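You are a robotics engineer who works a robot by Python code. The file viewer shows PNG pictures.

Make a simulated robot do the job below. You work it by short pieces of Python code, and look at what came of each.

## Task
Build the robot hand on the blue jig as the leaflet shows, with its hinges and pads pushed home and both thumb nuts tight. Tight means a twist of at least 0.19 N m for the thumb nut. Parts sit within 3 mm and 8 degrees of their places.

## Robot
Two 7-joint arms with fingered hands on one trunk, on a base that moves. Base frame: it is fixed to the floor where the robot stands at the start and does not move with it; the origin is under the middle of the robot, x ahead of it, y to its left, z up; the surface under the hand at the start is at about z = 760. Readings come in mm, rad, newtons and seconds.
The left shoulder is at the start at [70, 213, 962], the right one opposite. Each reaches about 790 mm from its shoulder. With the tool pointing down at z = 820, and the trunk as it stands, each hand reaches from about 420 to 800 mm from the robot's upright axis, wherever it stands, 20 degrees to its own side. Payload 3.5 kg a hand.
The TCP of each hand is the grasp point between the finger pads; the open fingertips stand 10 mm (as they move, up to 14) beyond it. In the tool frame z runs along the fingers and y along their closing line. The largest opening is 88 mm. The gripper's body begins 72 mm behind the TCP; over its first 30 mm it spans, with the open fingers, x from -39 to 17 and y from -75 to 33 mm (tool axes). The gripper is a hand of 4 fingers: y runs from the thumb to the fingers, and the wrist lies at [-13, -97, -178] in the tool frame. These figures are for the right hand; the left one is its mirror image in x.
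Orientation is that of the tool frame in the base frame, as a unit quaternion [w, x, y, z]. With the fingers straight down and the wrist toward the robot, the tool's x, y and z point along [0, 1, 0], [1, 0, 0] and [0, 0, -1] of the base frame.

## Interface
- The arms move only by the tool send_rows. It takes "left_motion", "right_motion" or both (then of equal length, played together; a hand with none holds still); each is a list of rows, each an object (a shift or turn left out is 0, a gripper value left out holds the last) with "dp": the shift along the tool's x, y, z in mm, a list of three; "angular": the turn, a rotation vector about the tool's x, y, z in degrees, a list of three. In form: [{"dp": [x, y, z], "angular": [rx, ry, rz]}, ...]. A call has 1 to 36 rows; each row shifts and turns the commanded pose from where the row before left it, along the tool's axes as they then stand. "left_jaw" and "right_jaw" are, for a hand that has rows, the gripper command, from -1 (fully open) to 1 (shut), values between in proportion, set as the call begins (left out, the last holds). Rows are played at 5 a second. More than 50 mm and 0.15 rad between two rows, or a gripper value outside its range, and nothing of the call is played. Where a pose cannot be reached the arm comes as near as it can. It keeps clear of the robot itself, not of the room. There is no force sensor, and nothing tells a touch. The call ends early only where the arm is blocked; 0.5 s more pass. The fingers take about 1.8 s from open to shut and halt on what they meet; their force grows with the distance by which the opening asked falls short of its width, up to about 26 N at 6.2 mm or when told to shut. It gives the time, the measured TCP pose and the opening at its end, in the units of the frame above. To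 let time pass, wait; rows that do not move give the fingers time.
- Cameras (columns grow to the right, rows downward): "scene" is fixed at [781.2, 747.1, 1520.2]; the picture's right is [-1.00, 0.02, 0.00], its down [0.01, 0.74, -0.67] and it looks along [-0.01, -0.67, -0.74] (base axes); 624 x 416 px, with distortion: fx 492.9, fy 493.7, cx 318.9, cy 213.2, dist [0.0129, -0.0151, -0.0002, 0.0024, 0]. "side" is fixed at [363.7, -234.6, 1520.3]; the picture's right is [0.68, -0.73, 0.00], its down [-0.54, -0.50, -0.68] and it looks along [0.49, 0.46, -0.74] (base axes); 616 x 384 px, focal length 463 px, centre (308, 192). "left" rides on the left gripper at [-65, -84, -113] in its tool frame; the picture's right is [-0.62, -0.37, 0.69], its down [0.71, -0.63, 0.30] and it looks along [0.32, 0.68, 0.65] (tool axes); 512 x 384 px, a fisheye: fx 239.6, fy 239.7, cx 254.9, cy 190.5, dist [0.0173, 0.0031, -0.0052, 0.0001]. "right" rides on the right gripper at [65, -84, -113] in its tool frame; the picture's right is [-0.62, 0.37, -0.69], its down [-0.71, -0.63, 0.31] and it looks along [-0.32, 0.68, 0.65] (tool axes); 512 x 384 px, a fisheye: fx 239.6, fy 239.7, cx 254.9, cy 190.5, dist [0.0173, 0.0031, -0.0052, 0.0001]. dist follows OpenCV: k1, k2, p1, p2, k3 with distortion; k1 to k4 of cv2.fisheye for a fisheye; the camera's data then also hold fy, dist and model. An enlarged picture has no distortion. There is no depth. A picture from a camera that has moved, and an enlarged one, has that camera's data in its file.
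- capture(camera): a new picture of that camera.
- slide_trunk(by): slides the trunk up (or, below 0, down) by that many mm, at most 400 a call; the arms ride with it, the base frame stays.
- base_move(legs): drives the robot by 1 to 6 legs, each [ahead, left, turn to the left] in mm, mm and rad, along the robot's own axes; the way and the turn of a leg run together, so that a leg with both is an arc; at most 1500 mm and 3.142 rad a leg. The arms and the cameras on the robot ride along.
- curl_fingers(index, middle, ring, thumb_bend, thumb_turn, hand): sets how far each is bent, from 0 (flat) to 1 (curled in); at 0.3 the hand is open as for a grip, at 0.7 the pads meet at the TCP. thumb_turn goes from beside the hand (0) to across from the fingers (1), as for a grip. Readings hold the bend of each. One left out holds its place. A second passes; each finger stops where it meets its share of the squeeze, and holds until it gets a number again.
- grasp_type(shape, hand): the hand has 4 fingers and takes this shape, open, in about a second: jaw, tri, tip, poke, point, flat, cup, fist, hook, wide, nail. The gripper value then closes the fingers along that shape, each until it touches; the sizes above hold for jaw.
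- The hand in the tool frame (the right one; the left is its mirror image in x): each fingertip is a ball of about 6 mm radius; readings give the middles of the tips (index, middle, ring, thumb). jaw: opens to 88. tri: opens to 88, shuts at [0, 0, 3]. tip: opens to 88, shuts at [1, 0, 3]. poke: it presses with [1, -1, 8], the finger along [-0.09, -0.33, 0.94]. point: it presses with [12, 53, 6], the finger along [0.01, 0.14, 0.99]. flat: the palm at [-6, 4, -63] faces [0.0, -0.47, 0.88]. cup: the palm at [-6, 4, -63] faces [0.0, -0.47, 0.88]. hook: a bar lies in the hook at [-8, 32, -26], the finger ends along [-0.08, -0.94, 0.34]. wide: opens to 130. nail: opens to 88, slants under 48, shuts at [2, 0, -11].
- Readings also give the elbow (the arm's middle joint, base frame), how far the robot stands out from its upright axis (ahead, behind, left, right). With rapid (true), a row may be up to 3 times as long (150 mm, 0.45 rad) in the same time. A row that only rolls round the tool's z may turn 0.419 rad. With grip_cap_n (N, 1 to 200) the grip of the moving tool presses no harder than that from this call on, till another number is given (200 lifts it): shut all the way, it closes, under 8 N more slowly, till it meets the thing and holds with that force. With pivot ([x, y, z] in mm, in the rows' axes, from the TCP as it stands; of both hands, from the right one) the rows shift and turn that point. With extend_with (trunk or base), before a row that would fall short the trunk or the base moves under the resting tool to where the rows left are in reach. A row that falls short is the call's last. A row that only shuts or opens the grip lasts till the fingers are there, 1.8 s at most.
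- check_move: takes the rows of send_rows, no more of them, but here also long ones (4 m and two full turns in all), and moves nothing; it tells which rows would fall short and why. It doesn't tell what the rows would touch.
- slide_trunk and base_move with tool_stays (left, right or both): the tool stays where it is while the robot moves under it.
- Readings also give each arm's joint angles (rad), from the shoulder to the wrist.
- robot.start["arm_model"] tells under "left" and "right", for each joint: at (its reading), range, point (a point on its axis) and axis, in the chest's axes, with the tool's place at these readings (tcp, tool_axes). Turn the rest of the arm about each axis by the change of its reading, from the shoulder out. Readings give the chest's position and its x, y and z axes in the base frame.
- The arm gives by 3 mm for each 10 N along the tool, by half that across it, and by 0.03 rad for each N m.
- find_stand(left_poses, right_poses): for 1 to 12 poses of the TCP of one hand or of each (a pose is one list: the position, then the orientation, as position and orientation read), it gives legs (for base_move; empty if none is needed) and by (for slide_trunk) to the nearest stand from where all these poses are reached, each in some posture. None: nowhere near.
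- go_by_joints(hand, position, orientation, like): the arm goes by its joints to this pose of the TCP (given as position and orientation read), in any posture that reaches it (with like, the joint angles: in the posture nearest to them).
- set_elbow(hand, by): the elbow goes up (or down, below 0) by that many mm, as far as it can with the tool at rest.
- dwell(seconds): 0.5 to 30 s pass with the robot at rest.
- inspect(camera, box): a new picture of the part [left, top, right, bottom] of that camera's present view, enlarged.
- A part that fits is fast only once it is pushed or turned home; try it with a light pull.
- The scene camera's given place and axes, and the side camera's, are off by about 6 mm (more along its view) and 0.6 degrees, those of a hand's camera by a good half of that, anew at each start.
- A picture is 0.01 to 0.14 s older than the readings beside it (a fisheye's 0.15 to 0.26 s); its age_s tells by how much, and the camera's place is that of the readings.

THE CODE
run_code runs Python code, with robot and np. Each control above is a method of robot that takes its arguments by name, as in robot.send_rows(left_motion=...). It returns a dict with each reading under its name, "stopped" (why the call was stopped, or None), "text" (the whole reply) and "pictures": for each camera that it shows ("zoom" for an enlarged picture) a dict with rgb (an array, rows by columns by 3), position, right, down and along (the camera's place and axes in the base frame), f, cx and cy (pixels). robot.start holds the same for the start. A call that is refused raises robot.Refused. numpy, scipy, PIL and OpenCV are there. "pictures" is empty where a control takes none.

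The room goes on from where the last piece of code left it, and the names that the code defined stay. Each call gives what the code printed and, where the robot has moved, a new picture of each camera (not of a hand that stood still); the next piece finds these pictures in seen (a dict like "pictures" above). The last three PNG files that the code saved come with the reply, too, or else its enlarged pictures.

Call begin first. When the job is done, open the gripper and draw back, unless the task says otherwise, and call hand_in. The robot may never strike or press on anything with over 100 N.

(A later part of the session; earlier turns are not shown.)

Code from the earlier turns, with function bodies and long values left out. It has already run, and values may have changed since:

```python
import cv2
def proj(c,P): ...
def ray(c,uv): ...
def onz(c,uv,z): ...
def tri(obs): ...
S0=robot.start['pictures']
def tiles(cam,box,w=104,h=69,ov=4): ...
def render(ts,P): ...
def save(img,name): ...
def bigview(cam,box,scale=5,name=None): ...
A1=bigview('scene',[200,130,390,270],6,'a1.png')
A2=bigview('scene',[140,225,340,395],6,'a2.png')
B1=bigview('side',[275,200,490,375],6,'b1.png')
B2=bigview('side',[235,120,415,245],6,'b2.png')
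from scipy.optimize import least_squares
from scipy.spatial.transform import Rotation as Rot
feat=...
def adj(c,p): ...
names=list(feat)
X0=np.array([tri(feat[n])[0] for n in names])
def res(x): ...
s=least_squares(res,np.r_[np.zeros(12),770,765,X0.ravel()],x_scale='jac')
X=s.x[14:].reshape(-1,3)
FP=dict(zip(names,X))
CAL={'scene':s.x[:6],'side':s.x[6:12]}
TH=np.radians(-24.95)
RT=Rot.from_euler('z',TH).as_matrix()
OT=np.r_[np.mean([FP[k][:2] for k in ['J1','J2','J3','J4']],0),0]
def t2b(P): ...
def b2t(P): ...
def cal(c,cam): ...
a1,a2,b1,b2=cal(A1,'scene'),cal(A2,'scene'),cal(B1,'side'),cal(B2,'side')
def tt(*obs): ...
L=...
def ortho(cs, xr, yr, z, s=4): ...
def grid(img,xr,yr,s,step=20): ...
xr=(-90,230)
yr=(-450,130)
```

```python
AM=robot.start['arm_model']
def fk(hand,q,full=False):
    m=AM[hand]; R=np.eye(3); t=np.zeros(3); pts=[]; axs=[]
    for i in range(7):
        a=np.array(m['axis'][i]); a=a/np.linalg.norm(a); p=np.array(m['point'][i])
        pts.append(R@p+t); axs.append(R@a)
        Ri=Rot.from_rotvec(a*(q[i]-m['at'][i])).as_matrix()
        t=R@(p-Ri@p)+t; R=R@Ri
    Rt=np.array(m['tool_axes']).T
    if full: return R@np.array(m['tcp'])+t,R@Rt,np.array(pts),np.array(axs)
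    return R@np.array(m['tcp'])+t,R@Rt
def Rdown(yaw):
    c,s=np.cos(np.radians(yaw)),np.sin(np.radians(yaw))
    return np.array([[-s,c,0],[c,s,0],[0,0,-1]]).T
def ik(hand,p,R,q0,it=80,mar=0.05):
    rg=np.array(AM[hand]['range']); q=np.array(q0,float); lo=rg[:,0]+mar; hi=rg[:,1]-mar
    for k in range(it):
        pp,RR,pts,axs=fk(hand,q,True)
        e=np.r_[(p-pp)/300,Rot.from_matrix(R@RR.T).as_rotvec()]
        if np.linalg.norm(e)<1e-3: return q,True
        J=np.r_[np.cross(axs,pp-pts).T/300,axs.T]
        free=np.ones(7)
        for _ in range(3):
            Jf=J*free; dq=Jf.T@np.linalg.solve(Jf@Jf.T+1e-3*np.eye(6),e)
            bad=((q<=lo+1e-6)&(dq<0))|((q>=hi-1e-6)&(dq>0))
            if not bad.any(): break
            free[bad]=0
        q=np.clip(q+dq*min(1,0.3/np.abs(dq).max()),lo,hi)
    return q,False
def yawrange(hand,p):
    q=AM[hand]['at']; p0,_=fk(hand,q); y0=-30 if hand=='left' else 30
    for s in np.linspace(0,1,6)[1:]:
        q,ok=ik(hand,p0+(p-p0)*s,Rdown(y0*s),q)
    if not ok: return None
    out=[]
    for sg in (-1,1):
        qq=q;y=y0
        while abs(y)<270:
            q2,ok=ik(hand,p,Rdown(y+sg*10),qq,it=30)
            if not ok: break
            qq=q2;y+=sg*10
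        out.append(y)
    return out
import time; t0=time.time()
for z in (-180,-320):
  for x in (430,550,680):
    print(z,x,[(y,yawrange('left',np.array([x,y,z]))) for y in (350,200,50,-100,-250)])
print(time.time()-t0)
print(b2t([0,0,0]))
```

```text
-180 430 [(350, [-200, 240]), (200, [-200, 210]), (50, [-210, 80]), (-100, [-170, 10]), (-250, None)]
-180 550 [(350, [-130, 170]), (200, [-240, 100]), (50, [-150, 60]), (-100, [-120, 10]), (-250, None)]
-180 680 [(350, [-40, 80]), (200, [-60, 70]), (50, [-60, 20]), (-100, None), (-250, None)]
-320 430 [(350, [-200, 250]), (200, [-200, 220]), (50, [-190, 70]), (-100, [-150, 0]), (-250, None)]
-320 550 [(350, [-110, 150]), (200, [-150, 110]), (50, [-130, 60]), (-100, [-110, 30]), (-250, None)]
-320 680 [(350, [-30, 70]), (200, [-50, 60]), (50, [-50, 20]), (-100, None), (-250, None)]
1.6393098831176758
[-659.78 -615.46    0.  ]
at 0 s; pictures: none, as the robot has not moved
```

```python
ST=dict(robot.start)
def upd(r):
    global ST
    ST.update({k:v for k,v in r.items() if k not in('pictures',)})
    if r.get('stopped'): print('STOPPED:',r['stopped'])
    return r
def q2R(q): return Rot.from_quat([q[1],q[2],q[3],q[0]]).as_matrix()
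def R2q(R):
    x,y,z,w=Rot.from_matrix(R).as_quat(); return [float(w),float(x),float(y),float(z)]
def pose(hand='left'): return np.array(ST[hand+'_position'],float),q2R(ST[hand+'_orientation'])
def mkrows(p0,R0,p1,R1,step=40,astep=7.5,n=None):
    rv=Rot.from_matrix(R0.T@R1).as_rotvec()
    if n is None: n=max(1,int(np.ceil(max(np.linalg.norm(p1-p0)/step,np.degrees(np.linalg.norm(rv))/astep))))
    rows=[];R=R0.copy(); dR=Rot.from_rotvec(rv/n).as_matrix()
    for i in range(n):
        rows.append({'dp':[float(v) for v in R.T@(p1-p0)/n],'angular':[float(v) for v in np.degrees(rv/n)]}); R=R@dR
    return rows
p,R=pose('right')
rows=mkrows(p,R,np.array([260,-520,1060.]),Rdown(-45))
c=robot.check_move(right_motion=rows); print(c['text'])
print(b2t(onz(S0['scene'],[(403,227)],0)),b2t(onz(S0['side'],[(233,208),(114,80)],0)))
print(onz(S0['scene'],[(474,320),(490,275),(530,252),(480,355),(520,405)],150))
print(b2t(onz(S0['scene'],[(440,90),(290,400)],760)))
r=robot.capture(camera='scene'); print(r.keys(), r['text'])
```

```text
right hand would fall short: row 3, 4, 5, 6, 7, 8, 9, 10 (row 3: joint 1, 5 at its end (1 is at the shoulder); short by 9.0 mm and 0.017 rad; another posture of the arm reaches the last pose; with extend_with the robot looks for a place from which the rows are in reach)
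right fingertips at the last pose, as now bent (base frame): [[296.0, -551.0, 1060.0], [287.0, -562.0, 1059.0], [277.0, -571.0, 1062.0], [223.0, -484.0, 1061.0]]
[[ -55.24 -927.68    0.  ]] [[ -42.46  649.81    0.  ]
 [-408.26 1835.93    0.  ]]
[[ 282.37  -27.7   150.  ]
 [ 189.96 -195.56  150.  ]
 [  27.29 -289.2   150.  ]
 [ 291.58   88.65  150.  ]
 [ 216.83  237.18  150.  ]]
[[-107.09 -767.26  760.  ]
 [-106.03  139.13  760.  ]]
dict_keys(['stopped', 'text', 'taken', 'pictures']) taken
at 0 s; pictures: scene, side
```

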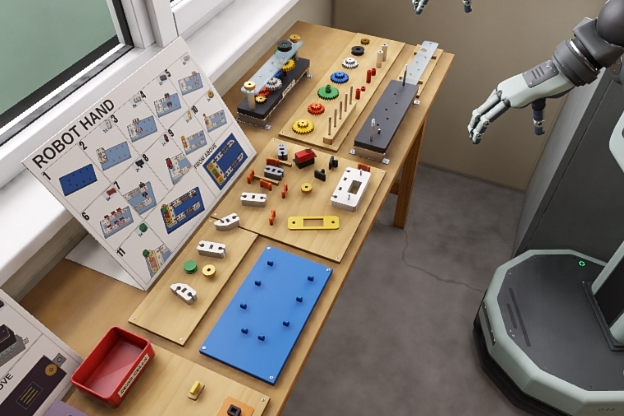

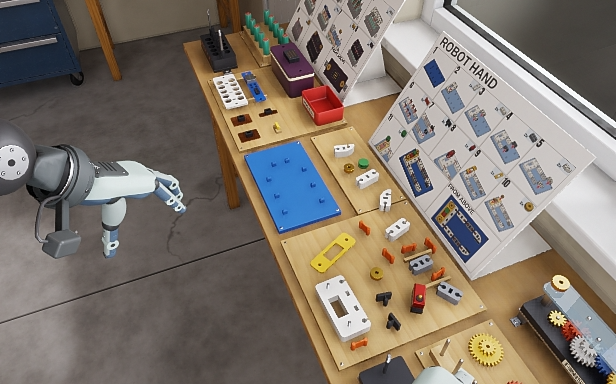

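```python
p,R=pose('right')
for tgt,yaw in [((200,-520,880),-50),((250,-520,900),-40),((250,-500,850),-20)]:
    mid=np.array([440,-260,930.])
    rows=mkrows(p,R,mid,Rdown(0))+mkrows(mid,Rdown(0),np.array(tgt,float),Rdown(yaw))
    c=robot.check_move(right_motion=rows); print(b2t(mid),b2t(tgt),c['text'])
print(c.keys())
```

```text
[-151.17 -665.59  930.  ] [ -259.09 -1002.56   880.  ] right hand would fall short: row 7, 8, 9, 10, 11, 12, 13, 14 (row 7: joint 1, 5 at its end (1 is at the shoulder); short by 10.0 mm and 0.017 rad; another posture of the arm reaches the last pose; with extend_with the robot looks for a place from which the rows are in reach)
right fingertips at the last pose, as now bent (base frame): [[233.0, -554.0, 879.0], [223.0, -564.0, 878.0], [212.0, -573.0, 881.0], [166.0, -481.0, 880.0]]
[-151.17 -665.59  930.  ] [-213.76 -981.47  900.  ] right hand would fall short: row 8, 9, 10, 11, 12, 13, 14 (row 8: joint 1, 5 at its end (1 is at the shoulder); short by 35.0 mm and 0.07 rad; another posture of the arm reaches the last pose; with extend_with the robot looks for a place from which the rows are in reach)
right fingertips at the last pose, as now bent (base frame): [[289.0, -548.0, 900.0], [280.0, -559.0, 899.0], [271.0, -570.0, 902.0], [210.0, -488.0, 901.0]]
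[-151.17 -665.59  930.  ] [-222.2  -963.34  850.  ] right hand would fall short: row 8, 9, 10, 11, 12, 13 (row 8: joint 1, 5 at its end (1 is at the shoulder); short by 38.0 mm and 0.052 rad; another posture of the arm reaches the last pose; with extend_with the robot looks for a place from which the rows are in reach)
right fingertips at the last pose, as now bent (base frame): [[296.0, -512.0, 850.0], [292.0, -526.0, 849.0], [287.0, -539.0, 852.0], [201.0, -483.0, 850.0]]
dict_keys(['stopped', 'text', 'right hand would fall short', 'right fingertips at the last pose, as now bent (base frame)', 'pictures'])
at 0 s; pictures: scene, side
```

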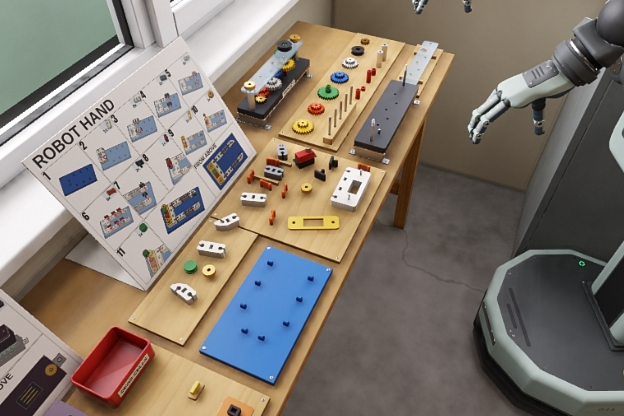

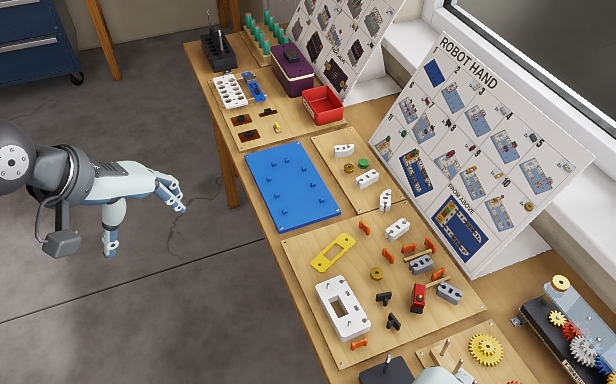

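```python
r=upd(robot.slide_trunk(by=130,tool_stays='both')); print(r['text'])
p,R=pose('right')
for tgt,yaw in [((200,-480,880),-30),((250,-480,900),0),((200,-450,880),20),((250,-500,900),30)]:
    mid=np.array([420,-260,900.])
    rows=mkrows(p,R,mid,Rdown(10))+mkrows(mid,Rdown(10),np.array(tgt,float),Rdown(yaw))
    c=robot.check_move(right_motion=rows); print(b2t(mid),b2t(tgt),c['text'])
```

```text
t: 2.7
left_position: [489.0, 160.9, 1059.3]
left_orientation: [-0.001, 0.707, 0.707, -0.002]
left_finger_gap: 87.5
left_shape: jaw
left_bend: [0.3, 0.3, 0.3, 0.3, 0.97]
left_fingertips: [[-4.4, 48.7, 2.9], [8.8, 49.5, 2.9], [22.8, 50.1, 0.2], [0.6, -49.7, 0.5]]
left_joint angles: [2.794, 0.459, 0.714, 2.025, 0.852, -0.236, -0.145]
left_elbow: [183.2, 325.7, 1340.7]
right_position: [518.0, -216.2, 1069.6]
right_orientation: [-0.001, 0.707, 0.708, -0.001]
right_finger_gap: 87.7
right_shape: jaw
right_bend: [0.3, 0.3, 0.3, 0.3, 0.97]
right_fingertips: [[4.8, 48.8, 1.4], [-9.0, 50.1, 2.5], [-23.2, 49.7, 0.7], [0.1, -49.8, 0.6]]
right_joint angles: [2.852, 0.454, 0.468, 1.904, 0.677, -0.312, -0.3]
right_elbow: [171.7, -332.3, 1342.7]
trunk travel left (down, up): [-655.0, 185.0]
robot x, y, heading: [-0.9, 2.5, -0.001]
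stands out: [582.0, 265.0, 399.0, 403.0]
chest position: [2.6, -0.7, 1092.8]
chest axes: [[1.0, 0.0, -0.0027], [0.0, 1.0, 0.0002], [0.0027, -0.0002, 1.0]]
[-169.3  -674.03  900.  ] [-275.97 -966.3   880.  ] right hand would fall short: row 8, 9, 10, 11 (row 8: joint 1, 4 at its end (1 is at the shoulder); short by 18.0 mm and 0.035 rad; the last pose is in reach with the trunk moved by 50.0 mm; with extend_with the robot looks for a place from which the rows are in reach)
right fingertips at the last pose, as now bent (base frame): [[244.0, -499.0, 878.0], [238.0, -512.0, 877.0], [231.0, -524.0, 880.0], [156.0, -454.0, 879.0]]
[-169.3  -674.03  900.  ] [-230.63 -945.21  900.  ] every row is in reach
right fingertips at the last pose, as now bent (base frame): [[298.0, -474.0, 899.0], [299.0, -488.0, 898.0], [299.0, -502.0, 901.0], [199.0, -479.0, 899.0]]
[-169.3  -674.03  900.  ] [-288.62 -939.1   880.  ] right hand would fall short: row 9 (row 9: joint 4, 5 at its end (1 is at the shoulder); short by 13.0 mm and 0.0 rad; another posture of the arm reaches the last pose; with extend_with the robot looks for a place from which the rows are in reach)
right fingertips at the last pose, as now bent (base frame): [[244.0, -428.0, 878.0], [249.0, -440.0, 877.0], [254.0, -454.0, 880.0], [152.0, -466.0, 879.0]]
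[-169.3  -674.03  900.  ] [-222.2  -963.34  900.  ] every row is in reach
right fingertips at the last pose, as now bent (base frame): [[289.0, -470.0, 899.0], [297.0, -482.0, 898.0], [304.0, -494.0, 901.0], [206.0, -524.0, 899.0]]
at 3 s; pictures: scene, side
```

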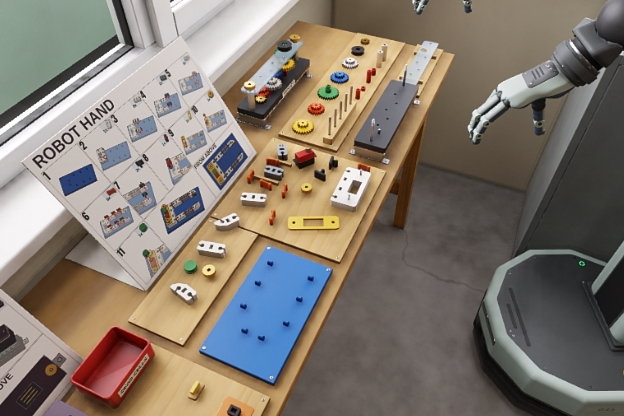

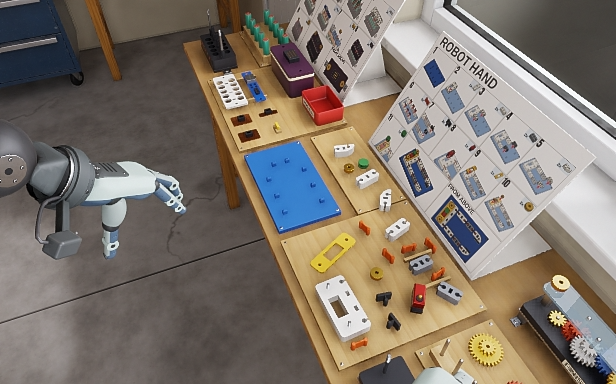

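```python
r=robot.inspect(camera='scene',box=[400,0,624,300]); z=r['pictures']['zoom']
print(onz(S0['scene'],[(513,253),(526,193),(420,162)],0))
```

```text
[[  11.33 -399.05   -0.  ]
 [-134.78 -718.55    0.  ]
 [ 287.31 -924.39    0.  ]]
at 3 s; pictures: 064_zoom.png
```

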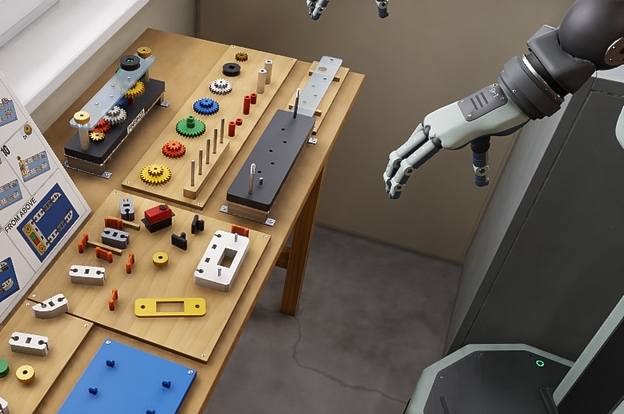

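```python
def base_t():
    x,y,h=ST['robot x, y, heading']; p=b2t([x,y,0]); return p[0],p[1],np.degrees(h-TH)
def base_to(X,Y,hd=0,**kw):
    x,y,h=ST['robot x, y, heading']; d=t2b([X,Y,0])[:2]-[x,y]
    a=d[0]*np.cos(h)+d[1]*np.sin(h); l=-d[0]*np.sin(h)+d[1]*np.cos(h); dh=TH+np.radians(hd)-h
    legs=[[float(a),float(l),0.0]]
    if abs(dh)>0.03: legs.append([0.0,0.0,float(dh)])
    r=upd(robot.base_move(legs=legs,**kw)); print('base',np.round(base_t(),1)); return r
r=base_to(-520,-330)
def chest2b(P):
    x,y,h=ST['robot x, y, heading']; return Rot.from_euler('z',h).apply(P)+[x,y,0]
hd=np.degrees(ST['robot x, y, heading'][2])
p,R=pose('right'); mid=chest2b([400,-300,980.]); end=chest2b([250,-480,920.])
rows=mkrows(p,R,mid,Rdown(hd+10))+mkrows(mid,Rdown(hd+10),end,Rdown(hd+10))
c=robot.check_move(right_motion=rows); print(c['text'], b2t(mid), b2t(end))
if 'every row' in c['text']:
    r=upd(robot.send_rows(right_motion=rows)); print(r['text'])
```

```text
base [-524.  -335.6    0.3]
every row is in reach
right fingertips at the last pose, as now bent (base frame): [[316.0, -352.0, 919.0], [313.0, -366.0, 918.0], [310.0, -380.0, 921.0], [219.0, -332.0, 920.0]] [-122.64 -633.76  980.  ] [-271.84 -814.43  920.  ]
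t: 8.9
left_position: [750.4, 138.5, 1060.8]
left_orientation: [-0.001, 0.841, 0.541, 0.0]
left_finger_gap: 87.5
left_shape: jaw
left_bend: [0.3, 0.3, 0.3, 0.3, 0.97]
left_fingertips: [[-4.4, 48.7, 2.9], [8.8, 49.5, 2.9], [22.8, 50.1, 0.2], [0.6, -49.7, 0.5]]
left_joint angles: [2.793, 0.457, 0.714, 2.021, 0.85, -0.236, -0.147]
left_elbow: [543.4, 419.1, 1343.4]
right_position: [445.5, -261.1, 971.8]
right_orientation: [-0.001, 0.792, 0.61, 0.003]
right_finger_gap: 87.7
right_shape: jaw
right_bend: [0.3, 0.3, 0.3, 0.3, 0.97]
right_fingertips: [[4.8, 48.8, 1.4], [-9.0, 50.1, 2.5], [-23.2, 49.7, 0.7], [0.1, -49.8, 0.6]]
right_joint angles: [2.983, 1.566, 0.761, 2.388, 1.464, -0.045, -0.883]
right_elbow: [115.0, -303.4, 1109.7]
right hand out of reach, approached as far as the arm can: row 7 (row 7: joint 1, 5 at its end (1 is at the shoulder); short by 31.0 mm and 0.0 rad)
right joints allow a turn about the tool's z of: [0.0, -3.142]
trunk travel left (down, up): [-655.0, 185.0]
robot x, y, heading: [241.2, 196.5, -0.431]
stands out: [553.0, 265.0, 398.0, 574.0]
chest position: [242.3, 196.1, 1093.5]
chest axes: [[0.9097, -0.4152, -0.0021], [0.4152, 0.9097, 0.0008], [0.0016, -0.0016, 1.0]]
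at 9 s; pictures: scene, right, left, side
```

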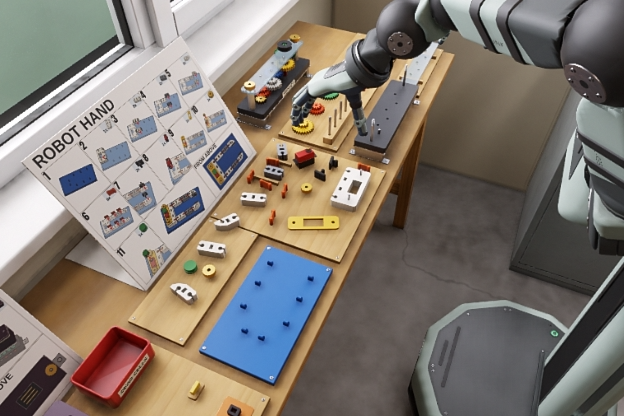

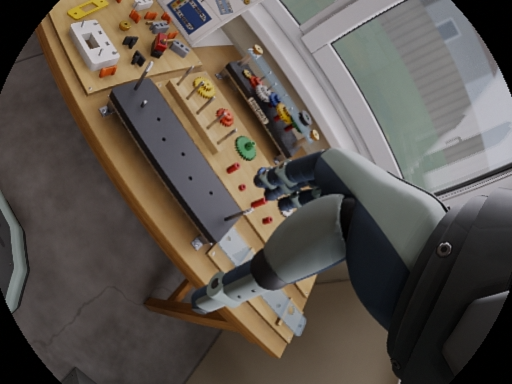

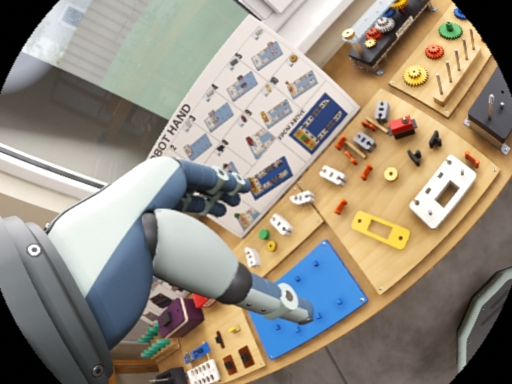

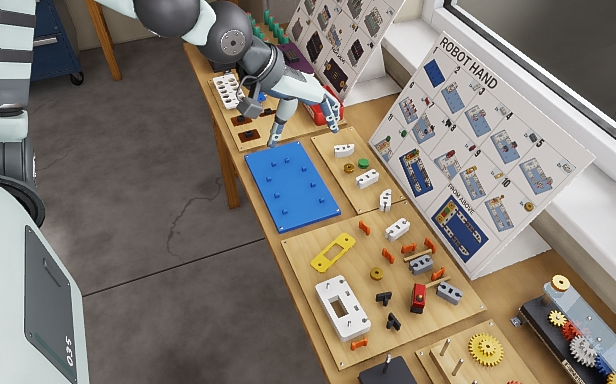

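```python
THd=np.degrees(TH)
def Rt(yaw,tilt=None):
    R=Rdown(yaw+THd)
    if tilt is not None: R=R@Rot.from_rotvec(np.radians(tilt)).as_matrix()
    return R
def tpose(hand='left'):
    p,R=pose(hand); Rl=RT.T@R
    yaw=np.degrees(np.arctan2(Rl[1,1],Rl[0,1])); tl=np.degrees(Rot.from_matrix(Rt(yaw).T@R).as_rotvec())
    return b2t(p),yaw,tl
def show(hand='left'):
    p,y,tl=tpose(hand); print('TCP',p,'yaw %.2f'%y,'tilt',tl[:2],'gap',ST[hand+'_finger_gap'],'t',ST['t'])
def send(rows,hand='left',**kw):
    for i in range(0,len(rows),36):
        r=upd(robot.send_rows(**{hand+'_motion':rows[i:i+36]},**kw))
        bad=[k for k in r if 'reach' in k or 'short' in k]
        if bad: print('!!',[(k,r[k]) for k in bad]); break
        if r['stopped']: break
    return r
def goraw(P,yaw,tilt=None,step=30,astep=7,hand='left',**kw):
    p,R=pose(hand); return send(mkrows(p,R,t2b(P),Rt(yaw,tilt),step,astep),hand,**kw)
r=goraw([0,-60,900],0); show()
print(r['text'])
r=upd(robot.grasp_type(shape='tip',hand='left')); print(r['text'])
```

```text
TCP [  4.21 -56.51 899.5 ] yaw -0.05 tilt [0.25 0.03] gap 87.5 t 11.4
t: 11.4
left_position: [837.8, 226.7, 899.5]
left_orientation: [-0.002, 0.843, 0.537, -0.001]
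left_finger_gap: 87.5
left_shape: jaw
left_bend: [0.3, 0.3, 0.3, 0.3, 0.97]
left_fingertips: [[-4.4, 48.7, 2.9], [8.8, 49.5, 2.9], [22.8, 50.1, 0.2], [0.6, -49.7, 0.5]]
left_joint angles: [2.464, 0.726, 0.428, 1.967, 0.586, 0.141, -0.529]
left_elbow: [618.3, 463.7, 1252.8]
right_position: [445.8, -260.7, 972.1]
right_orientation: [-0.001, 0.792, 0.61, 0.003]
right_finger_gap: 87.7
right_shape: jaw
right_bend: [0.3, 0.3, 0.3, 0.3, 0.97]
right_fingertips: [[4.8, 48.8, 1.4], [-9.0, 50.1, 2.5], [-23.2, 49.7, 0.7], [0.1, -49.8, 0.6]]
right_joint angles: [2.983, 1.564, 0.768, 2.386, 1.468, -0.052, -0.881]
right_elbow: [112.0, -303.0, 1112.5]
left joints allow a turn about the tool's z of: [4.014, -4.363]
trunk travel left (down, up): [-655.0, 185.0]
robot x, y, heading: [241.2, 196.5, -0.431]
stands out: [595.0, 265.0, 477.0, 574.0]
chest position: [243.4, 196.0, 1090.8]
chest axes: [[0.9098, -0.4151, -0.0024], [0.4151, 0.9098, 0.0004], [0.002, -0.0014, 1.0]]
t: 12.3
left_position: [837.7, 226.8, 899.5]
left_orientation: [-0.002, 0.843, 0.537, -0.001]
left_finger_gap: 86.0
left_shape: tip
left_bend: [0.31, 0.9, 0.92, 0.33, 0.97]
left_fingertips: [[0.2, 48.2, 1.7], [7.5, -3.1, -35.1], [21.2, -6.6, -42.3], [0.6, -49.7, 0.5]]
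left_joint angles: [2.464, 0.726, 0.428, 1.967, 0.586, 0.141, -0.529]
left_elbow: [618.3, 463.7, 1252.8]
right_position: [445.7, -260.7, 972.1]
right_orientation: [-0.001, 0.792, 0.61, 0.003]
right_finger_gap: 87.7
right_shape: jaw
right_bend: [0.3, 0.3, 0.3, 0.3, 0.97]
right_fingertips: [[4.8, 48.8, 1.4], [-9.0, 50.1, 2.5], [-23.2, 49.7, 0.7], [0.1, -49.8, 0.6]]
right_joint angles: [2.983, 1.564, 0.768, 2.386, 1.468, -0.052, -0.881]
right_elbow: [112.0, -303.0, 1112.5]
trunk travel left (down, up): [-655.0, 185.0]
robot x, y, heading: [241.2, 196.5, -0.431]
stands out: [586.0, 265.0, 477.0, 574.0]
chest position: [243.4, 196.0, 1090.8]
chest axes: [[0.9097, -0.4152, -0.0023], [0.4152, 0.9097, 0.0005], [0.0019, -0.0014, 1.0]]
at 12 s; pictures: scene, left, side
```

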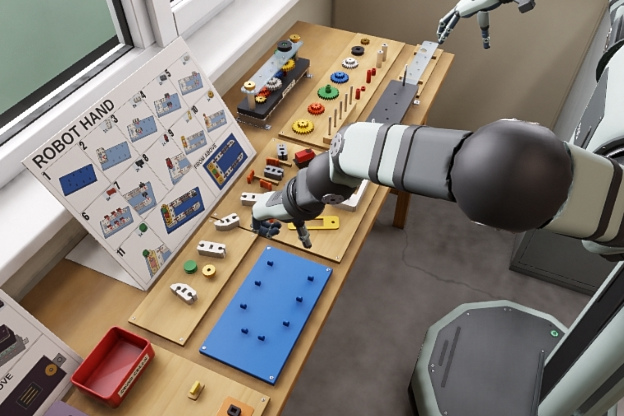

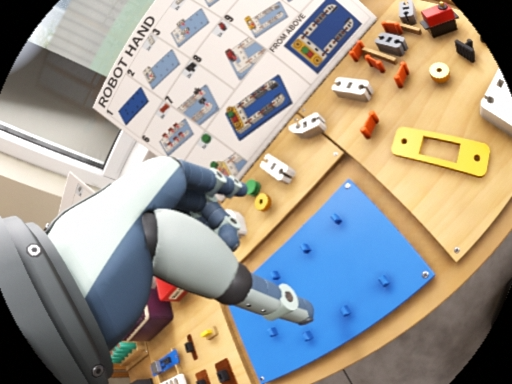

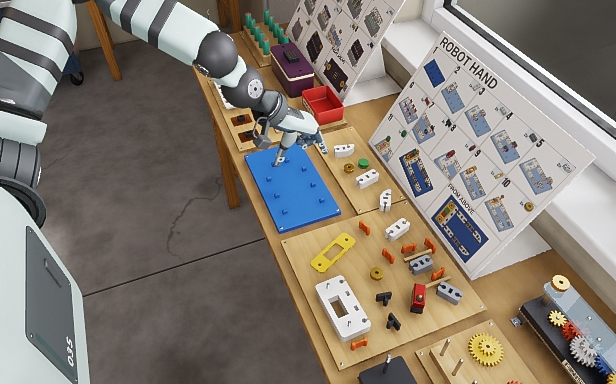

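```python
def go(P,yaw,tilt=None,step=30,astep=7,tol=0.35,it=3,hand='left',quiet=False,**kw):
    r=goraw(P,yaw,tilt,step,astep,hand,**kw)
    for k in range(it):
        p,R=pose(hand); e=np.linalg.norm(p-t2b(P)); a=np.degrees(Rot.from_matrix(R.T@Rt(yaw,tilt)).magnitude())
        if (e<tol and a<0.35) or r['stopped'] or e>15: break
        r=goraw(P,yaw,tilt,step,astep,hand)
    if not quiet: show(hand)
    return r
Z=[{'dp':[0,0,0]}]
def jaw(v,hand='left',n=1,**kw):
    return send(Z*n,hand,**{hand+'_jaw':float(v)},**kw)
for k in range(3): goraw([0,-60,860],0); show()
TIPS={}
for sh in ['tip','nail','tri']:
    upd(robot.grasp_type(shape=sh,hand='left')); TIPS[sh]=[]
    for v in [-1,-0.5,0,0.25,0.5,0.7,0.85,1]:
        jaw(v); TIPS[sh].append((v,ST['left_finger_gap'],np.array(ST['left_fingertips'])))
        print(sh,v,ST['left_finger_gap'],ST['left_fingertips'],ST['left_bend'],ST['t'])
show()
```

```text
TCP [ -1.92 -61.12 860.7 ] yaw -0.21 tilt [-0.29 -0.18] gap 86.0 t 13.2
TCP [  0.81 -61.06 858.5 ] yaw 0.30 tilt [0.03 0.16] gap 86.0 t 13.9
TCP [ -0.23 -59.78 859.6 ] yaw 0.30 tilt [-0.03  0.25] gap 86.0 t 14.6
tip -1 86.0 [[0.2, 48.2, 1.7], [7.7, -3.3, -39.8], [21.5, -6.2, -45.2], [0.6, -49.7, 0.5]] [0.31, 0.93, 0.95, 0.3, 0.97] 15.8
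tip -0.5 66.6 [[-0.7, 36.0, 3.3], [7.7, -3.3, -39.8], [21.4, -5.8, -46.8], [-0.2, -35.7, 3.4]] [0.41, 0.93, 0.95, 0.39, 1.0] 17.7
tip 0 43.0 [[0.0, 26.8, 3.6], [7.5, -3.6, -40.5], [21.2, -6.6, -46.6], [0.4, -29.6, 2.8]] [0.5, 0.93, 0.95, 0.51, 1.0] 19.0
tip 0.25 32.9 [[0.2, 21.7, 3.3], [7.5, -3.6, -40.5], [21.2, -6.6, -46.6], [0.1, -23.2, 3.0]] [0.54, 0.93, 0.95, 0.56, 1.0] 19.9
tip 0.5 20.4 [[-0.8, 15.6, 3.1], [7.5, -3.6, -40.5], [21.1, -5.8, -46.8], [-0.7, -14.0, 1.7]] [0.62, 0.93, 0.95, 0.62, 1.0] 21.0
tip 0.7 12.3 [[-1.3, 10.3, 3.2], [7.5, -3.6, -40.5], [21.1, -5.8, -46.8], [0.1, -10.3, 1.8]] [0.67, 0.93, 0.96, 0.65, 1.0] 22.1
tip 0.85 8.1 [[-1.6, 4.7, 1.9], [7.9, -3.4, -40.8], [20.5, -5.4, -48.7], [0.1, -3.7, 1.6]] [0.71, 0.94, 0.96, 0.74, 1.0] 23.0
tip 1 0.0 [[-1.9, 2.8, 3.2], [7.4, -2.9, -41.2], [20.5, -5.4, -48.7], [0.7, -2.6, 2.4]] [0.7, 0.94, 0.96, 0.7, 1.0] 23.9
nail -1 82.8 [[-0.2, 48.8, 2.1], [8.2, -3.1, -40.6], [20.6, -6.9, -47.1], [0.0, -49.1, 0.9]] [0.3, 0.93, 0.95, 0.34, 0.98] 25.2
nail -0.5 68.5 [[-0.9, 29.8, 1.8], [8.1, -2.9, -41.9], [20.6, -6.9, -47.1], [-1.6, -30.0, 0.9]] [0.49, 0.94, 0.96, 0.41, 1.0] 26.3
nail 0 43.5 [[0.8, 27.8, -10.2], [6.8, -3.3, -39.3], [20.8, -5.9, -46.7], [-0.5, -28.5, -11.0]] [0.57, 0.93, 0.95, 0.38, 1.0] 27.8
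nail 0.25 32.8 [[-1.1, 22.8, -10.7], [6.8, -3.3, -39.3], [20.8, -5.9, -46.7], [-0.6, -22.9, -12.1]] [0.65, 0.93, 0.95, 0.44, 1.0] 29.1
nail 0.5 21.2 [[-2.5, 17.3, -9.2], [6.8, -3.3, -39.3], [21.4, -5.8, -47.5], [-2.0, -18.0, -10.9]] [0.71, 0.93, 0.95, 0.5, 1.0] 30.4
nail 0.7 12.7 [[-1.3, 11.6, -10.9], [6.8, -3.2, -40.6], [20.9, -5.6, -46.3], [-1.7, -13.8, -12.3]] [0.73, 0.93, 0.95, 0.5, 1.0] 31.6
nail 0.85 6.0 [[-3.5, 8.0, -10.0], [6.8, -3.2, -40.6], [21.6, -6.3, -47.1], [-2.2, -8.0, -12.1]] [0.74, 0.93, 0.95, 0.5, 1.0] 32.5
nail 1 0.0 [[-3.8, 2.3, -10.3], [6.2, -2.9, -41.0], [21.1, -6.0, -47.9], [-1.5, -5.0, -11.9]] [0.76, 0.94, 0.96, 0.56, 1.0] 33.4
tri -1 82.8 [[-5.8, 50.1, 2.8], [6.7, 49.4, 3.7], [20.7, -6.8, -46.6], [0.6, -50.0, 1.1]] [0.3, 0.31, 0.95, 0.34, 0.98] 34.7
tri -0.5 65.4 [[-7.0, 40.1, 3.0], [6.8, 37.7, 3.6], [20.6, -5.7, -45.7], [0.0, -38.9, 3.2]] [0.39, 0.4, 0.95, 0.41, 0.99] 36.6
tri 0 43.6 [[-7.3, 28.0, 3.6], [6.9, 28.2, 3.2], [20.6, -5.7, -45.7], [1.5, -28.7, 1.4]] [0.5, 0.5, 0.95, 0.5, 1.0] 38.1
tri 0.25 30.3 [[-7.2, 21.6, 3.9], [6.8, 21.2, 2.9], [21.1, -5.6, -46.5], [-0.2, -21.0, 2.1]] [0.55, 0.55, 0.95, 0.56, 1.0] 39.2
tri 0.5 19.5 [[-6.6, 16.6, 3.9], [6.9, 16.7, 2.9], [21.6, -7.1, -46.0], [0.1, -16.5, 2.4]] [0.6, 0.6, 0.95, 0.61, 1.0] 40.3
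tri 0.7 13.5 [[-6.9, 11.7, 2.5], [7.3, 13.0, 2.5], [21.6, -7.1, -46.0], [0.3, -12.6, 2.0]] [0.64, 0.64, 0.95, 0.64, 1.0] 41.3
tri 0.85 5.1 [[-7.5, 8.4, 3.4], [6.6, 9.3, 3.2], [20.6, -6.2, -47.3], [-0.2, -9.3, 2.4]] [0.67, 0.67, 0.95, 0.68, 1.0] 42.6
tri 1 0.0 [[-7.6, 1.1, 2.6], [8.5, 1.0, 1.9], [20.6, -5.7, -48.3], [0.1, -0.3, 1.3]] [0.71, 0.72, 0.96, 0.7, 1.0] 43.5
TCP [ -0.41 -59.87 859.5 ] yaw 0.30 tilt [-0.03  0.25] gap 0.0 t 43.5
at 44 s; pictures: scene, left, side
```

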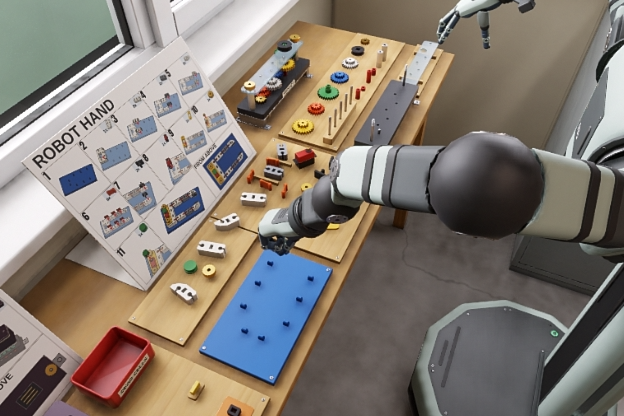

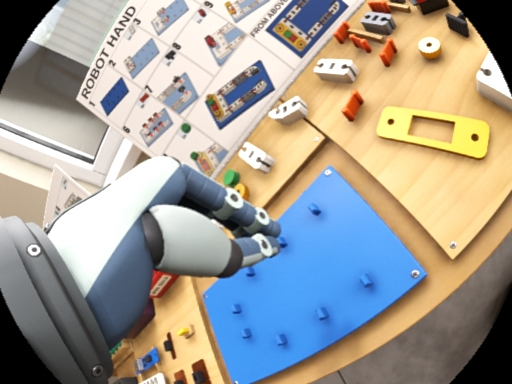

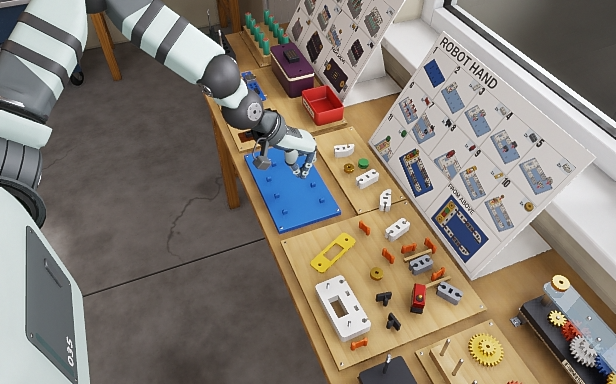

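```python
SZ={'scene':(624,416),'side':(616,384),'left':(512,384),'right':(512,384)}
HC={}   # nominal hand camera mounts in the tool frame
for h in ('left','right'):
    c=S0[h]; p=np.array(robot.start[h+'_position']); R=q2R(robot.start[h+'_orientation'])
    HC[h]=dict(position=R.T@(c['position']-p),right=R.T@c['right'],down=R.T@c['down'],along=R.T@c['along'])
    print(HC[h])
def fullcam(cam):
    if cam in CAL: return cal(S0[cam],cam)
    p,R=pose(cam); c=dict(S0[cam]); c['position']=p+R@HC[cam]['position']
    for k in('right','down','along'): c[k]=R@HC[cam][k]
    return c
def zoomat(cam,P,mag=6,raw=False):
    uv=proj(fullcam(cam),t2b(P))[0]; W,H=SZ[cam]; w,h=W/mag,H/mag
    x=np.clip(uv[0]-w/2,0,W-w); y=np.clip(uv[1]-h/2,0,H-h)
    z=robot.inspect(camera=cam,box=[int(round(x)),int(round(y)),int(round(x)+np.floor(w)),int(round(y)+np.floor(h))])['pictures']['zoom']
    return cal(z,cam) if (cam in CAL and not raw) else z
upd(robot.grasp_type(shape='tip',hand='left')); jaw(0.5,n=6); print(ST['left_fingertips'],ST['left_finger_gap'])
p=tpose()[0]
zz=[zoomat('scene',p,5),zoomat('side',p,5),zoomat('left',p,3)]
print({k:v for k,v in zz[2].items() if k!='rgb'}); print({k:v for k,v in fullcam('left').items() if k!='rgb'})
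def hcat(ims):
    H=max(i.shape[0] for i in ims); return np.concatenate([np.pad(i,((0,H-i.shape[0]),(0,4),(0,0))) for i in ims],1)
def vcat(ims):
    W=max(i.shape[1] for i in ims); return np.concatenate([np.pad(i,((0,4),(0,W-i.shape[1]),(0,0))) for i in ims],0)
def drawtips(c,hand='left'):
    im=np.ascontiguousarray(c['rgb']).copy(); p,R=pose(hand)
    for t in ST[hand+'_fingertips']:
        P=p+R@np.array(t); uv=proj(c,P)[0]; rad=6*c['f']/np.linalg.norm(P-c['position'])
        cv2.circle(im,(int(uv[0]),int(uv[1])),int(rad),(255,0,0),1)
    return im
save(hcat([drawtips(z) for z in zz]),'v.png')
```

```text
{'position': array([ -67.06,  -83.56, -111.39]), 'right': array([-0.62, -0.37,  0.69]), 'down': array([ 0.71, -0.63,  0.3 ]), 'along': array([0.33, 0.68, 0.65])}
{'position': array([  65.88,  -84.87, -113.79]), 'right': array([-0.62,  0.37, -0.69]), 'down': array([-0.71, -0.63,  0.3 ]), 'along': array([-0.33,  0.68,  0.65])}
[[0.4, 15.6, 3.8], [7.4, -2.7, -39.2], [20.8, -5.6, -46.6], [-0.4, -17.6, 3.9]] 20.6
{'position': array([728.1, 200.7, 973.8]), 'right': array([-0.59, -0.41, -0.69]), 'down': array([-0.27,  0.91, -0.3 ]), 'along': array([ 0.76,  0.01, -0.65]), 'f': 643.5, 'cx': 232.3, 'cy': 115.9, 'age_s': 0.222}
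{'position': array([728.03, 199.08, 970.55]), 'right': array([-0.59, -0.41, -0.7 ]), 'down': array([-0.27,  0.91, -0.3 ]), 'along': array([ 0.76,  0.01, -0.65]), 'f': 239.6, 'cx': 254.9, 'cy': 190.5, 'fy': 239.7, 'dist': array([ 0.02,  0.  , -0.01,  0.  ]), 'model': 'fisheye', 'age_s': 0.223}
at 47 s; pictures: scene, left, side, v.png
```

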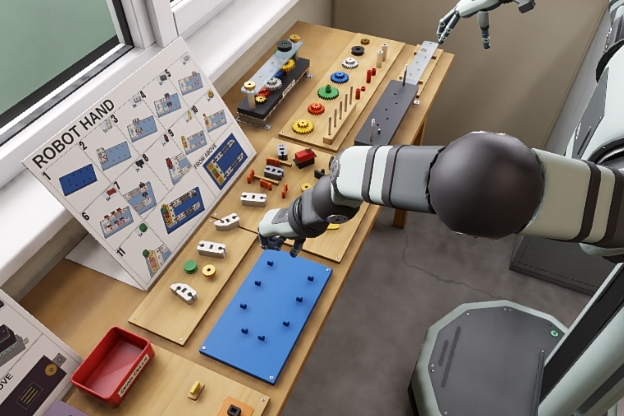

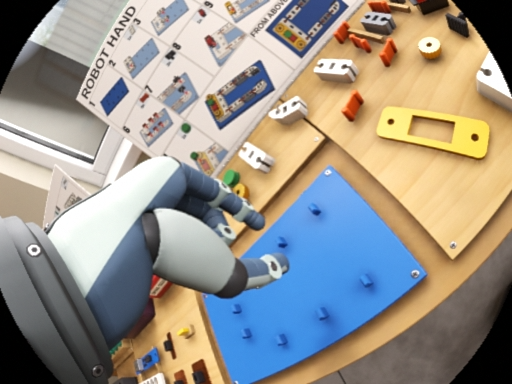

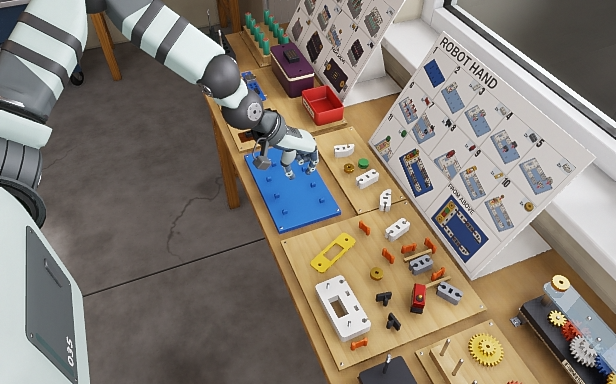

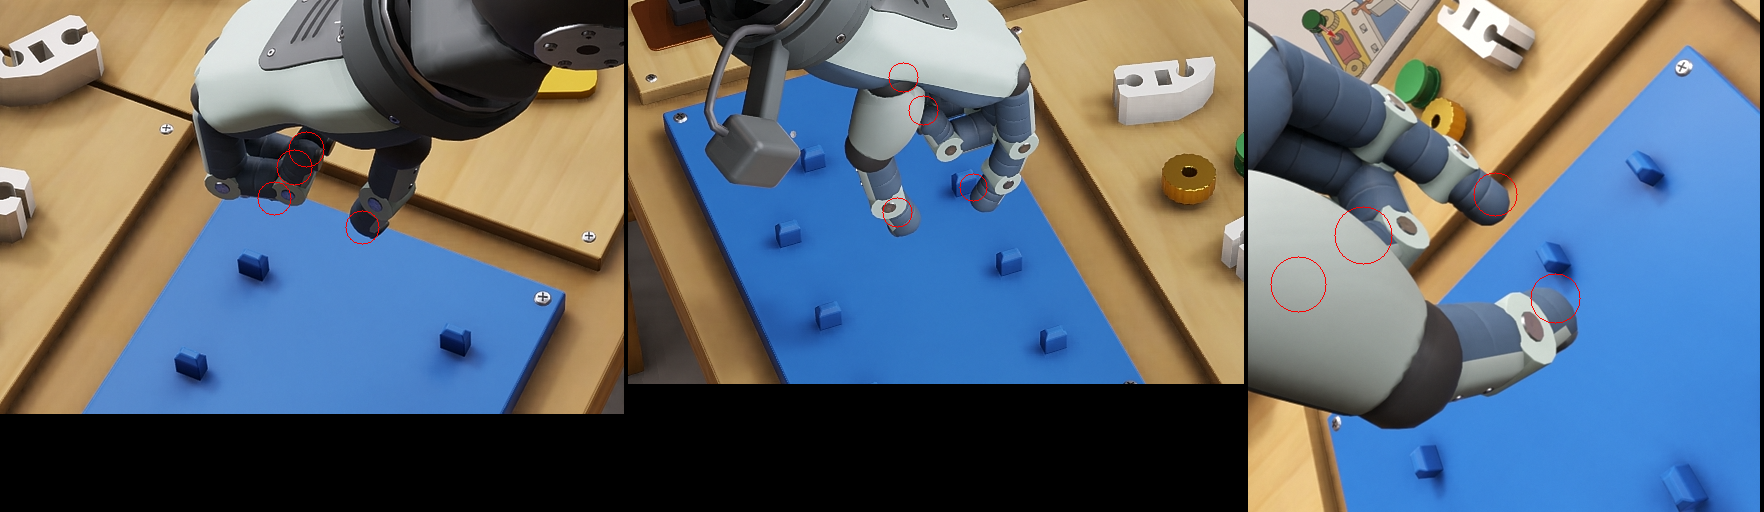

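```python
from scipy import ndimage as ndi
SCR={k:b2t(v) for k,v in FP.items()}
def find_screw(c,P,rng=12,s=10):
    xr=(P[0]-rng,P[0]+rng); yr=(P[1]-rng,P[1]+rng)
    im=ortho([c],xr,yr,P[2],s); f=im.astype(float)
    mx=f.max(2); sat=(mx-f.min(2))/(mx+8); valid=mx>0
    bg=np.median(sat[valid]) if valid.any() else 0
    m=((sat<0.55*bg)&valid).astype(np.float32)
    n=int(5.2*s); gy,gx=np.mgrid[-n:n+1,-n:n+1]; rr=np.hypot(gx,gy)/s
    k=(rr<3.2)/np.sum(rr<3.2)-((rr>3.9)&(rr<5.2))/np.sum((rr>3.9)&(rr<5.2))
    sc=cv2.filter2D(m,-1,k.astype(np.float32)); i,j=np.unravel_index(sc.argmax(),sc.shape); q=sc.max()
    # refine on the dark cross
    g=cv2.GaussianBlur(f.mean(2),(0,0),1.0); gy,gx=np.mgrid[:g.shape[0],:g.shape[1]]
    cl=cv2.morphologyEx(g,cv2.MORPH_CLOSE,cv2.getStructuringElement(cv2.MORPH_ELLIPSE,(19,19))); d=np.maximum((cl-g)/(cl+5)-0.12,0)
    ci,cj=float(i),float(j)
    for _ in range(4):
        w=d*(np.hypot(gy-ci,gx-cj)<2.3*s)
        if w.sum()<1e-6: q=0;break
        ci,cj=(w*gy).sum()/w.sum(),(w*gx).sum()/w.sum()
    if np.hypot(ci-i,cj-j)>1.0*s: q*=0.5
    Pm=np.array([xr[1]-ci/s,yr[1]-cj/s,P[2]])
    im=im.copy(); cv2.drawMarker(im,(int(round(cj)),int(round(ci))),(255,0,0),cv2.MARKER_TILTED_CROSS,10); 
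    a,b=int(np.clip(i-50,0,im.shape[0]-100)),int(np.clip(j-50,0,im.shape[1]-100))
    return proj(c,t2b(Pm))[0],q,Pm,im[a:a+100,b:b+100]
def hand_obs(cam='left',keys=None,pred=None):
    obs=[];ims=[]; fc=fullcam(cam)
    for k in keys or SCR:
        d=t2b(SCR[k])-fc['position']
        if d@fc['along']<0.6*np.linalg.norm(d): continue
        uv=proj(fc,t2b(SCR[k]))[0]
        if not(10<uv[0]<502 and 10<uv[1]<374): continue
        z=zoomat(cam,SCR[k]); uv,q,Pm,im=find_screw(z if pred is None else pred(z),SCR[k])
        if q>0.6: obs.append((k,z,uv)); ims.append(im)
    return obs,ims
obs,ims=hand_obs()
print([(k,z['f']) for k,z,uv in obs])
rows_=[hcat(ims)]
for cs in ([a1,a2],[b1,b2]):
    ims=[]
    for k in SCR:
        for c in cs:
            uv=proj(c,t2b(SCR[k]))[0]
            if 20<uv[0]<c['rgb'].shape[1]-20 and 20<uv[1]<c['rgb'].shape[0]-20:
                uv,q,Pm,im=find_screw(c,SCR[k],6); ims.append(im); print(k,round(q,2),(Pm-SCR[k])[:2],end='; '); break
    print(); rows_.append(hcat(ims))
save(vcat(rows_),'v.png')
```

```text
[('J3', 740.3), ('J4', 1261.6), ('T2', 1254.9)]
J1 0.98 [ 0.19 -0.1 ]; J2 0.98 [-0.   -0.23]; J3 0.97 [ 0.07 -0.59]; J4 0.99 [ 0.12 -0.55]; T1 0.61 [ 0.11 -0.17]; T2 0.65 [ 0.17 -0.41]; T3 0.7 [ 0.43 -0.57]; U1 0.71 [ 0.47 -0.73]; U2 0.64 [ 0.2  -0.63]; U3 0.68 [ 0.53 -0.85]; U4 0.36 [ 0.66 -1.05]; G1 0.68 [ 0.51 -0.7 ]; 
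J1 0.49 [0.44 0.9 ]; J2 0.48 [0.24 1.04]; J3 0.49 [0.13 0.92]; J4 0.49 [0.  0.9]; T1 0.18 [0.33 0.57]; T2 0.32 [-0.26  0.77]; T3 0.36 [0.42 0.62]; U1 0.35 [0.35 0.48]; U2 0.32 [-0.12  0.53]; U3 0.32 [-0.21  0.55]; U4 0.34 [0.28 0.53]; G1 0.32 [-0.04  0.89];
at 47 s; pictures: v.png
```

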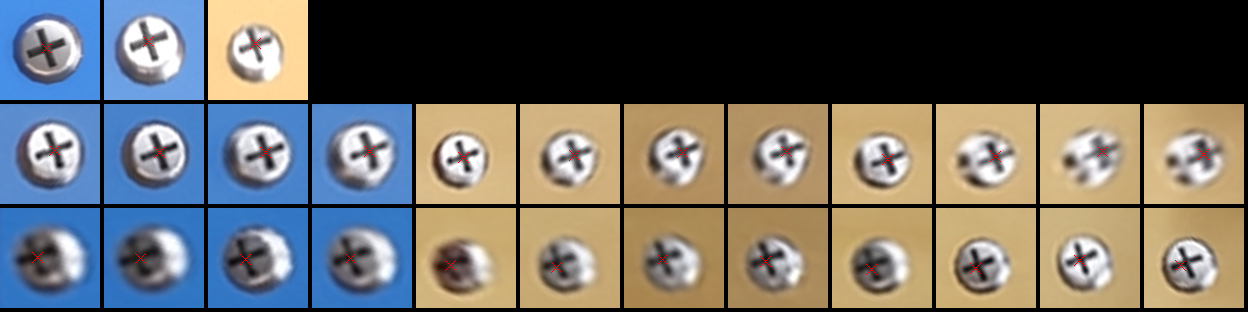

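```python
def crossT(L,wd,ang,s=10,R=2.4):
    n=int(R*s); gy,gx=np.mgrid[-n:n+1,-n:n+1]/s; a=np.radians(ang)
    u=gx*np.cos(a)-gy*np.sin(a); v=gx*np.sin(a)+gy*np.cos(a)
    t=1.0-(((abs(u)<L)&(abs(v)<wd/2))|((abs(v)<L)&(abs(u)<wd/2)))
    return cv2.GaussianBlur(t.astype(np.float32),(0,0),2.0),(np.hypot(gx,gy)<=R).astype(np.float32)
def subpix(sc):
    i,j=np.unravel_index(np.argmax(sc),sc.shape); di=dj=0
    if 0<i<sc.shape[0]-1 and 0<j<sc.shape[1]-1:
        di=0.5*(sc[i-1,j]-sc[i+1,j])/(sc[i-1,j]-2*sc[i,j]+sc[i+1,j]-1e-9); dj=0.5*(sc[i,j-1]-sc[i,j+1])/(sc[i,j-1]-2*sc[i,j]+sc[i,j+1]-1e-9)
    return i+di,j+dj,sc[i,j]
def find_screw(c,P,rng=12,s=10,big=None):
    big=P[2]>770.7 if big is None else big
    xr=(P[0]-rng,P[0]+rng); yr=(P[1]-rng,P[1]+rng)
    im=ortho([c],xr,yr,P[2],s); g=im.astype(np.float32).mean(2)
    T,M=crossT(2.1,0.85,20,s,2.4) if big else crossT(1.75,0.7,20,s,2.0)
    T=(T-(T*M).sum()/M.sum())*M; T/=np.linalg.norm(T)
    num=cv2.filter2D(g,-1,T); m1=cv2.filter2D(g,-1,M); m2=cv2.filter2D(g*g,-1,M)
    sc=num/np.sqrt(np.maximum(m2-m1*m1/M.sum(),0)+M.sum()*30)
    ci,cj,q=subpix(sc)
    Pm=np.array([xr[1]-ci/s,yr[1]-cj/s,P[2]])
    im=im.copy(); cv2.circle(im,(int(round(cj)),int(round(ci))),1,(255,0,0),-1)
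    a,b=int(np.clip(ci-40,0,im.shape[0]-80)),int(np.clip(cj-40,0,im.shape[1]-80))
    return proj(c,t2b(Pm))[0],q,Pm,im[a:a+80,b:b+80]
for k in SCR: SCR[k]=SCR[k]+[0,0,0.7]
FIX={'scene':[],'side':[]}
for cam,cs in (('scene',[(A1,a1),(A2,a2)]),('side',[(B1,b1),(B2,b2)])):
    for k in SCR:
        for C,c in cs:
            uv=proj(c,t2b(SCR[k]))[0]
            if 20<uv[0]<c['rgb'].shape[1]-20 and 20<uv[1]<c['rgb'].shape[0]-20:
                uv,q,Pm,im=find_screw(c,SCR[k],6); print(k,round(float(q),2),(Pm-SCR[k])[:2],end='; '); FIX[cam].append((k,C,uv,q))
    print()
DATA=[]
def record():
    obs,ims=hand_obs(); p,R=pose()
    if obs: DATA.append(dict(p=p,R=R,obs=obs,cmd=CMD.copy() if 'CMD' in globals() else None,base=list(ST['robot x, y, heading'])))
    print([k for k,z,uv in obs]); return ims
rows_=[]
for P,yaw in [([0,-60,900],0),([0,0,900],-30),([0,20,900],-60),([30,0,920],-90),([40,-100,930],-60),([60,-200,930],-30),([60,-250,900],0),([40,-150,900],30),([20,-50,900],60),([0,0,880],30),([0,50,880],0)]:
    goraw(P,yaw); show(); ims=record()
    if ims: rows_.append(hcat(ims))
save(vcat(rows_),'v.png')
```

```text
J1 0.91 [-0.06  0.16]; J2 0.88 [-0.17  0.07]; J3 0.9 [-0.08 -0.12]; J4 0.92 [-0.13 -0.09]; J4 0.92 [-0.24  0.03]; T1 0.93 [-0.16  0.07]; T2 0.94 [-0.09  0.08]; T2 0.93 [-0.18  0.12]; T3 0.93 [ 0.07 -0.06]; U1 0.94 [ 0.1  -0.19]; U2 0.92 [ 0.03 -0.13]; U3 0.87 [ 0.19 -0.12]; U4 0.8 [ 0.23 -0.24]; G1 0.84 [ 0.16 -0.03]; 
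J1 0.85 [0.27 0.36]; J2 0.87 [0.19 0.49]; J3 0.88 [0.13 0.36]; J3 0.86 [0.12 0.44]; J4 0.85 [-0.1   0.38]; J4 0.86 [-0.05  0.39]; T1 0.74 [ 0.13 -0.16]; T2 0.84 [-0.08  0.16]; T2 0.83 [-0.05  0.21]; T3 0.85 [0.11 0.04]; U1 0.84 [ 0.14 -0.12]; U2 0.85 [0.21 0.03]; U3 0.81 [-0.05 -0.05]; U4 0.91 [0.09 0.05]; G1 0.8 [0.01 0.06]; 
TCP [ -0.14 -59.74 899.  ] yaw -0.21 tilt [-0.17 -0.38] gap 20.6 t 47.9
['J3', 'J4', 'T2', 'T3', 'U1', 'U2']
TCP [ -1.48   2.17 902.7 ] yaw -30.14 tilt [ 0.25 -0.04] gap 20.6 t 49.5
['J2', 'J3', 'J4', 'T1', 'T2', 'T3', 'U1', 'U2', 'U4']
TCP [ -2.36  18.3  898.6 ] yaw -60.24 tilt [ 0.01 -0.34] gap 20.6 t 50.9
['J1', 'J3', 'J4', 'T1', 'T2', 'U1', 'U2']
TCP [ 31.64  -0.73 922.  ] yaw -89.87 tilt [-0.13  0.5 ] gap 20.6 t 52.5
['J3', 'J4', 'T2', 'U2', 'U3', 'U4', 'G1']
TCP [  39.13 -101.47  931.8 ] yaw -59.78 tilt [ 0.58 -0.2 ] gap 20.6 t 54.0
['J3', 'J4', 'T2', 'T3', 'U1', 'U2', 'U3', 'U4', 'G1']
TCP [  59.13 -196.61  929.9 ] yaw -30.14 tilt [-0.36  0.01] gap 20.6 t 55.6
['T3', 'U4', 'G1']
TCP [  62.16 -251.24  899.  ] yaw 0.04 tilt [ 0.06 -0.1 ] gap 20.6 t 57.3
['T3', 'U4', 'G1']
TCP [  37.75 -150.65  900.8 ] yaw 30.06 tilt [-0.17  0.15] gap 20.6 t 59.2
['J3', 'J4', 'T2', 'T3', 'U1', 'U2']
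TCP [ 19.81 -49.03 899.5 ] yaw 59.77 tilt [0. 0.] gap 20.6 t 60.7
['J3', 'J4', 'T2', 'T3']
TCP [  2.4   0.  878.9] yaw 30.38 tilt [-0.16 -0.01] gap 20.6 t 62.3
['J2', 'J4', 'T2', 'T3', 'U1']
TCP [ -1.71  49.6  880.7 ] yaw -0.21 tilt [0. 0.] gap 20.6 t 64.1
['J1', 'J2', 'J4', 'T2', 'U1']
at 64 s; pictures: scene, left, side, v.png
```

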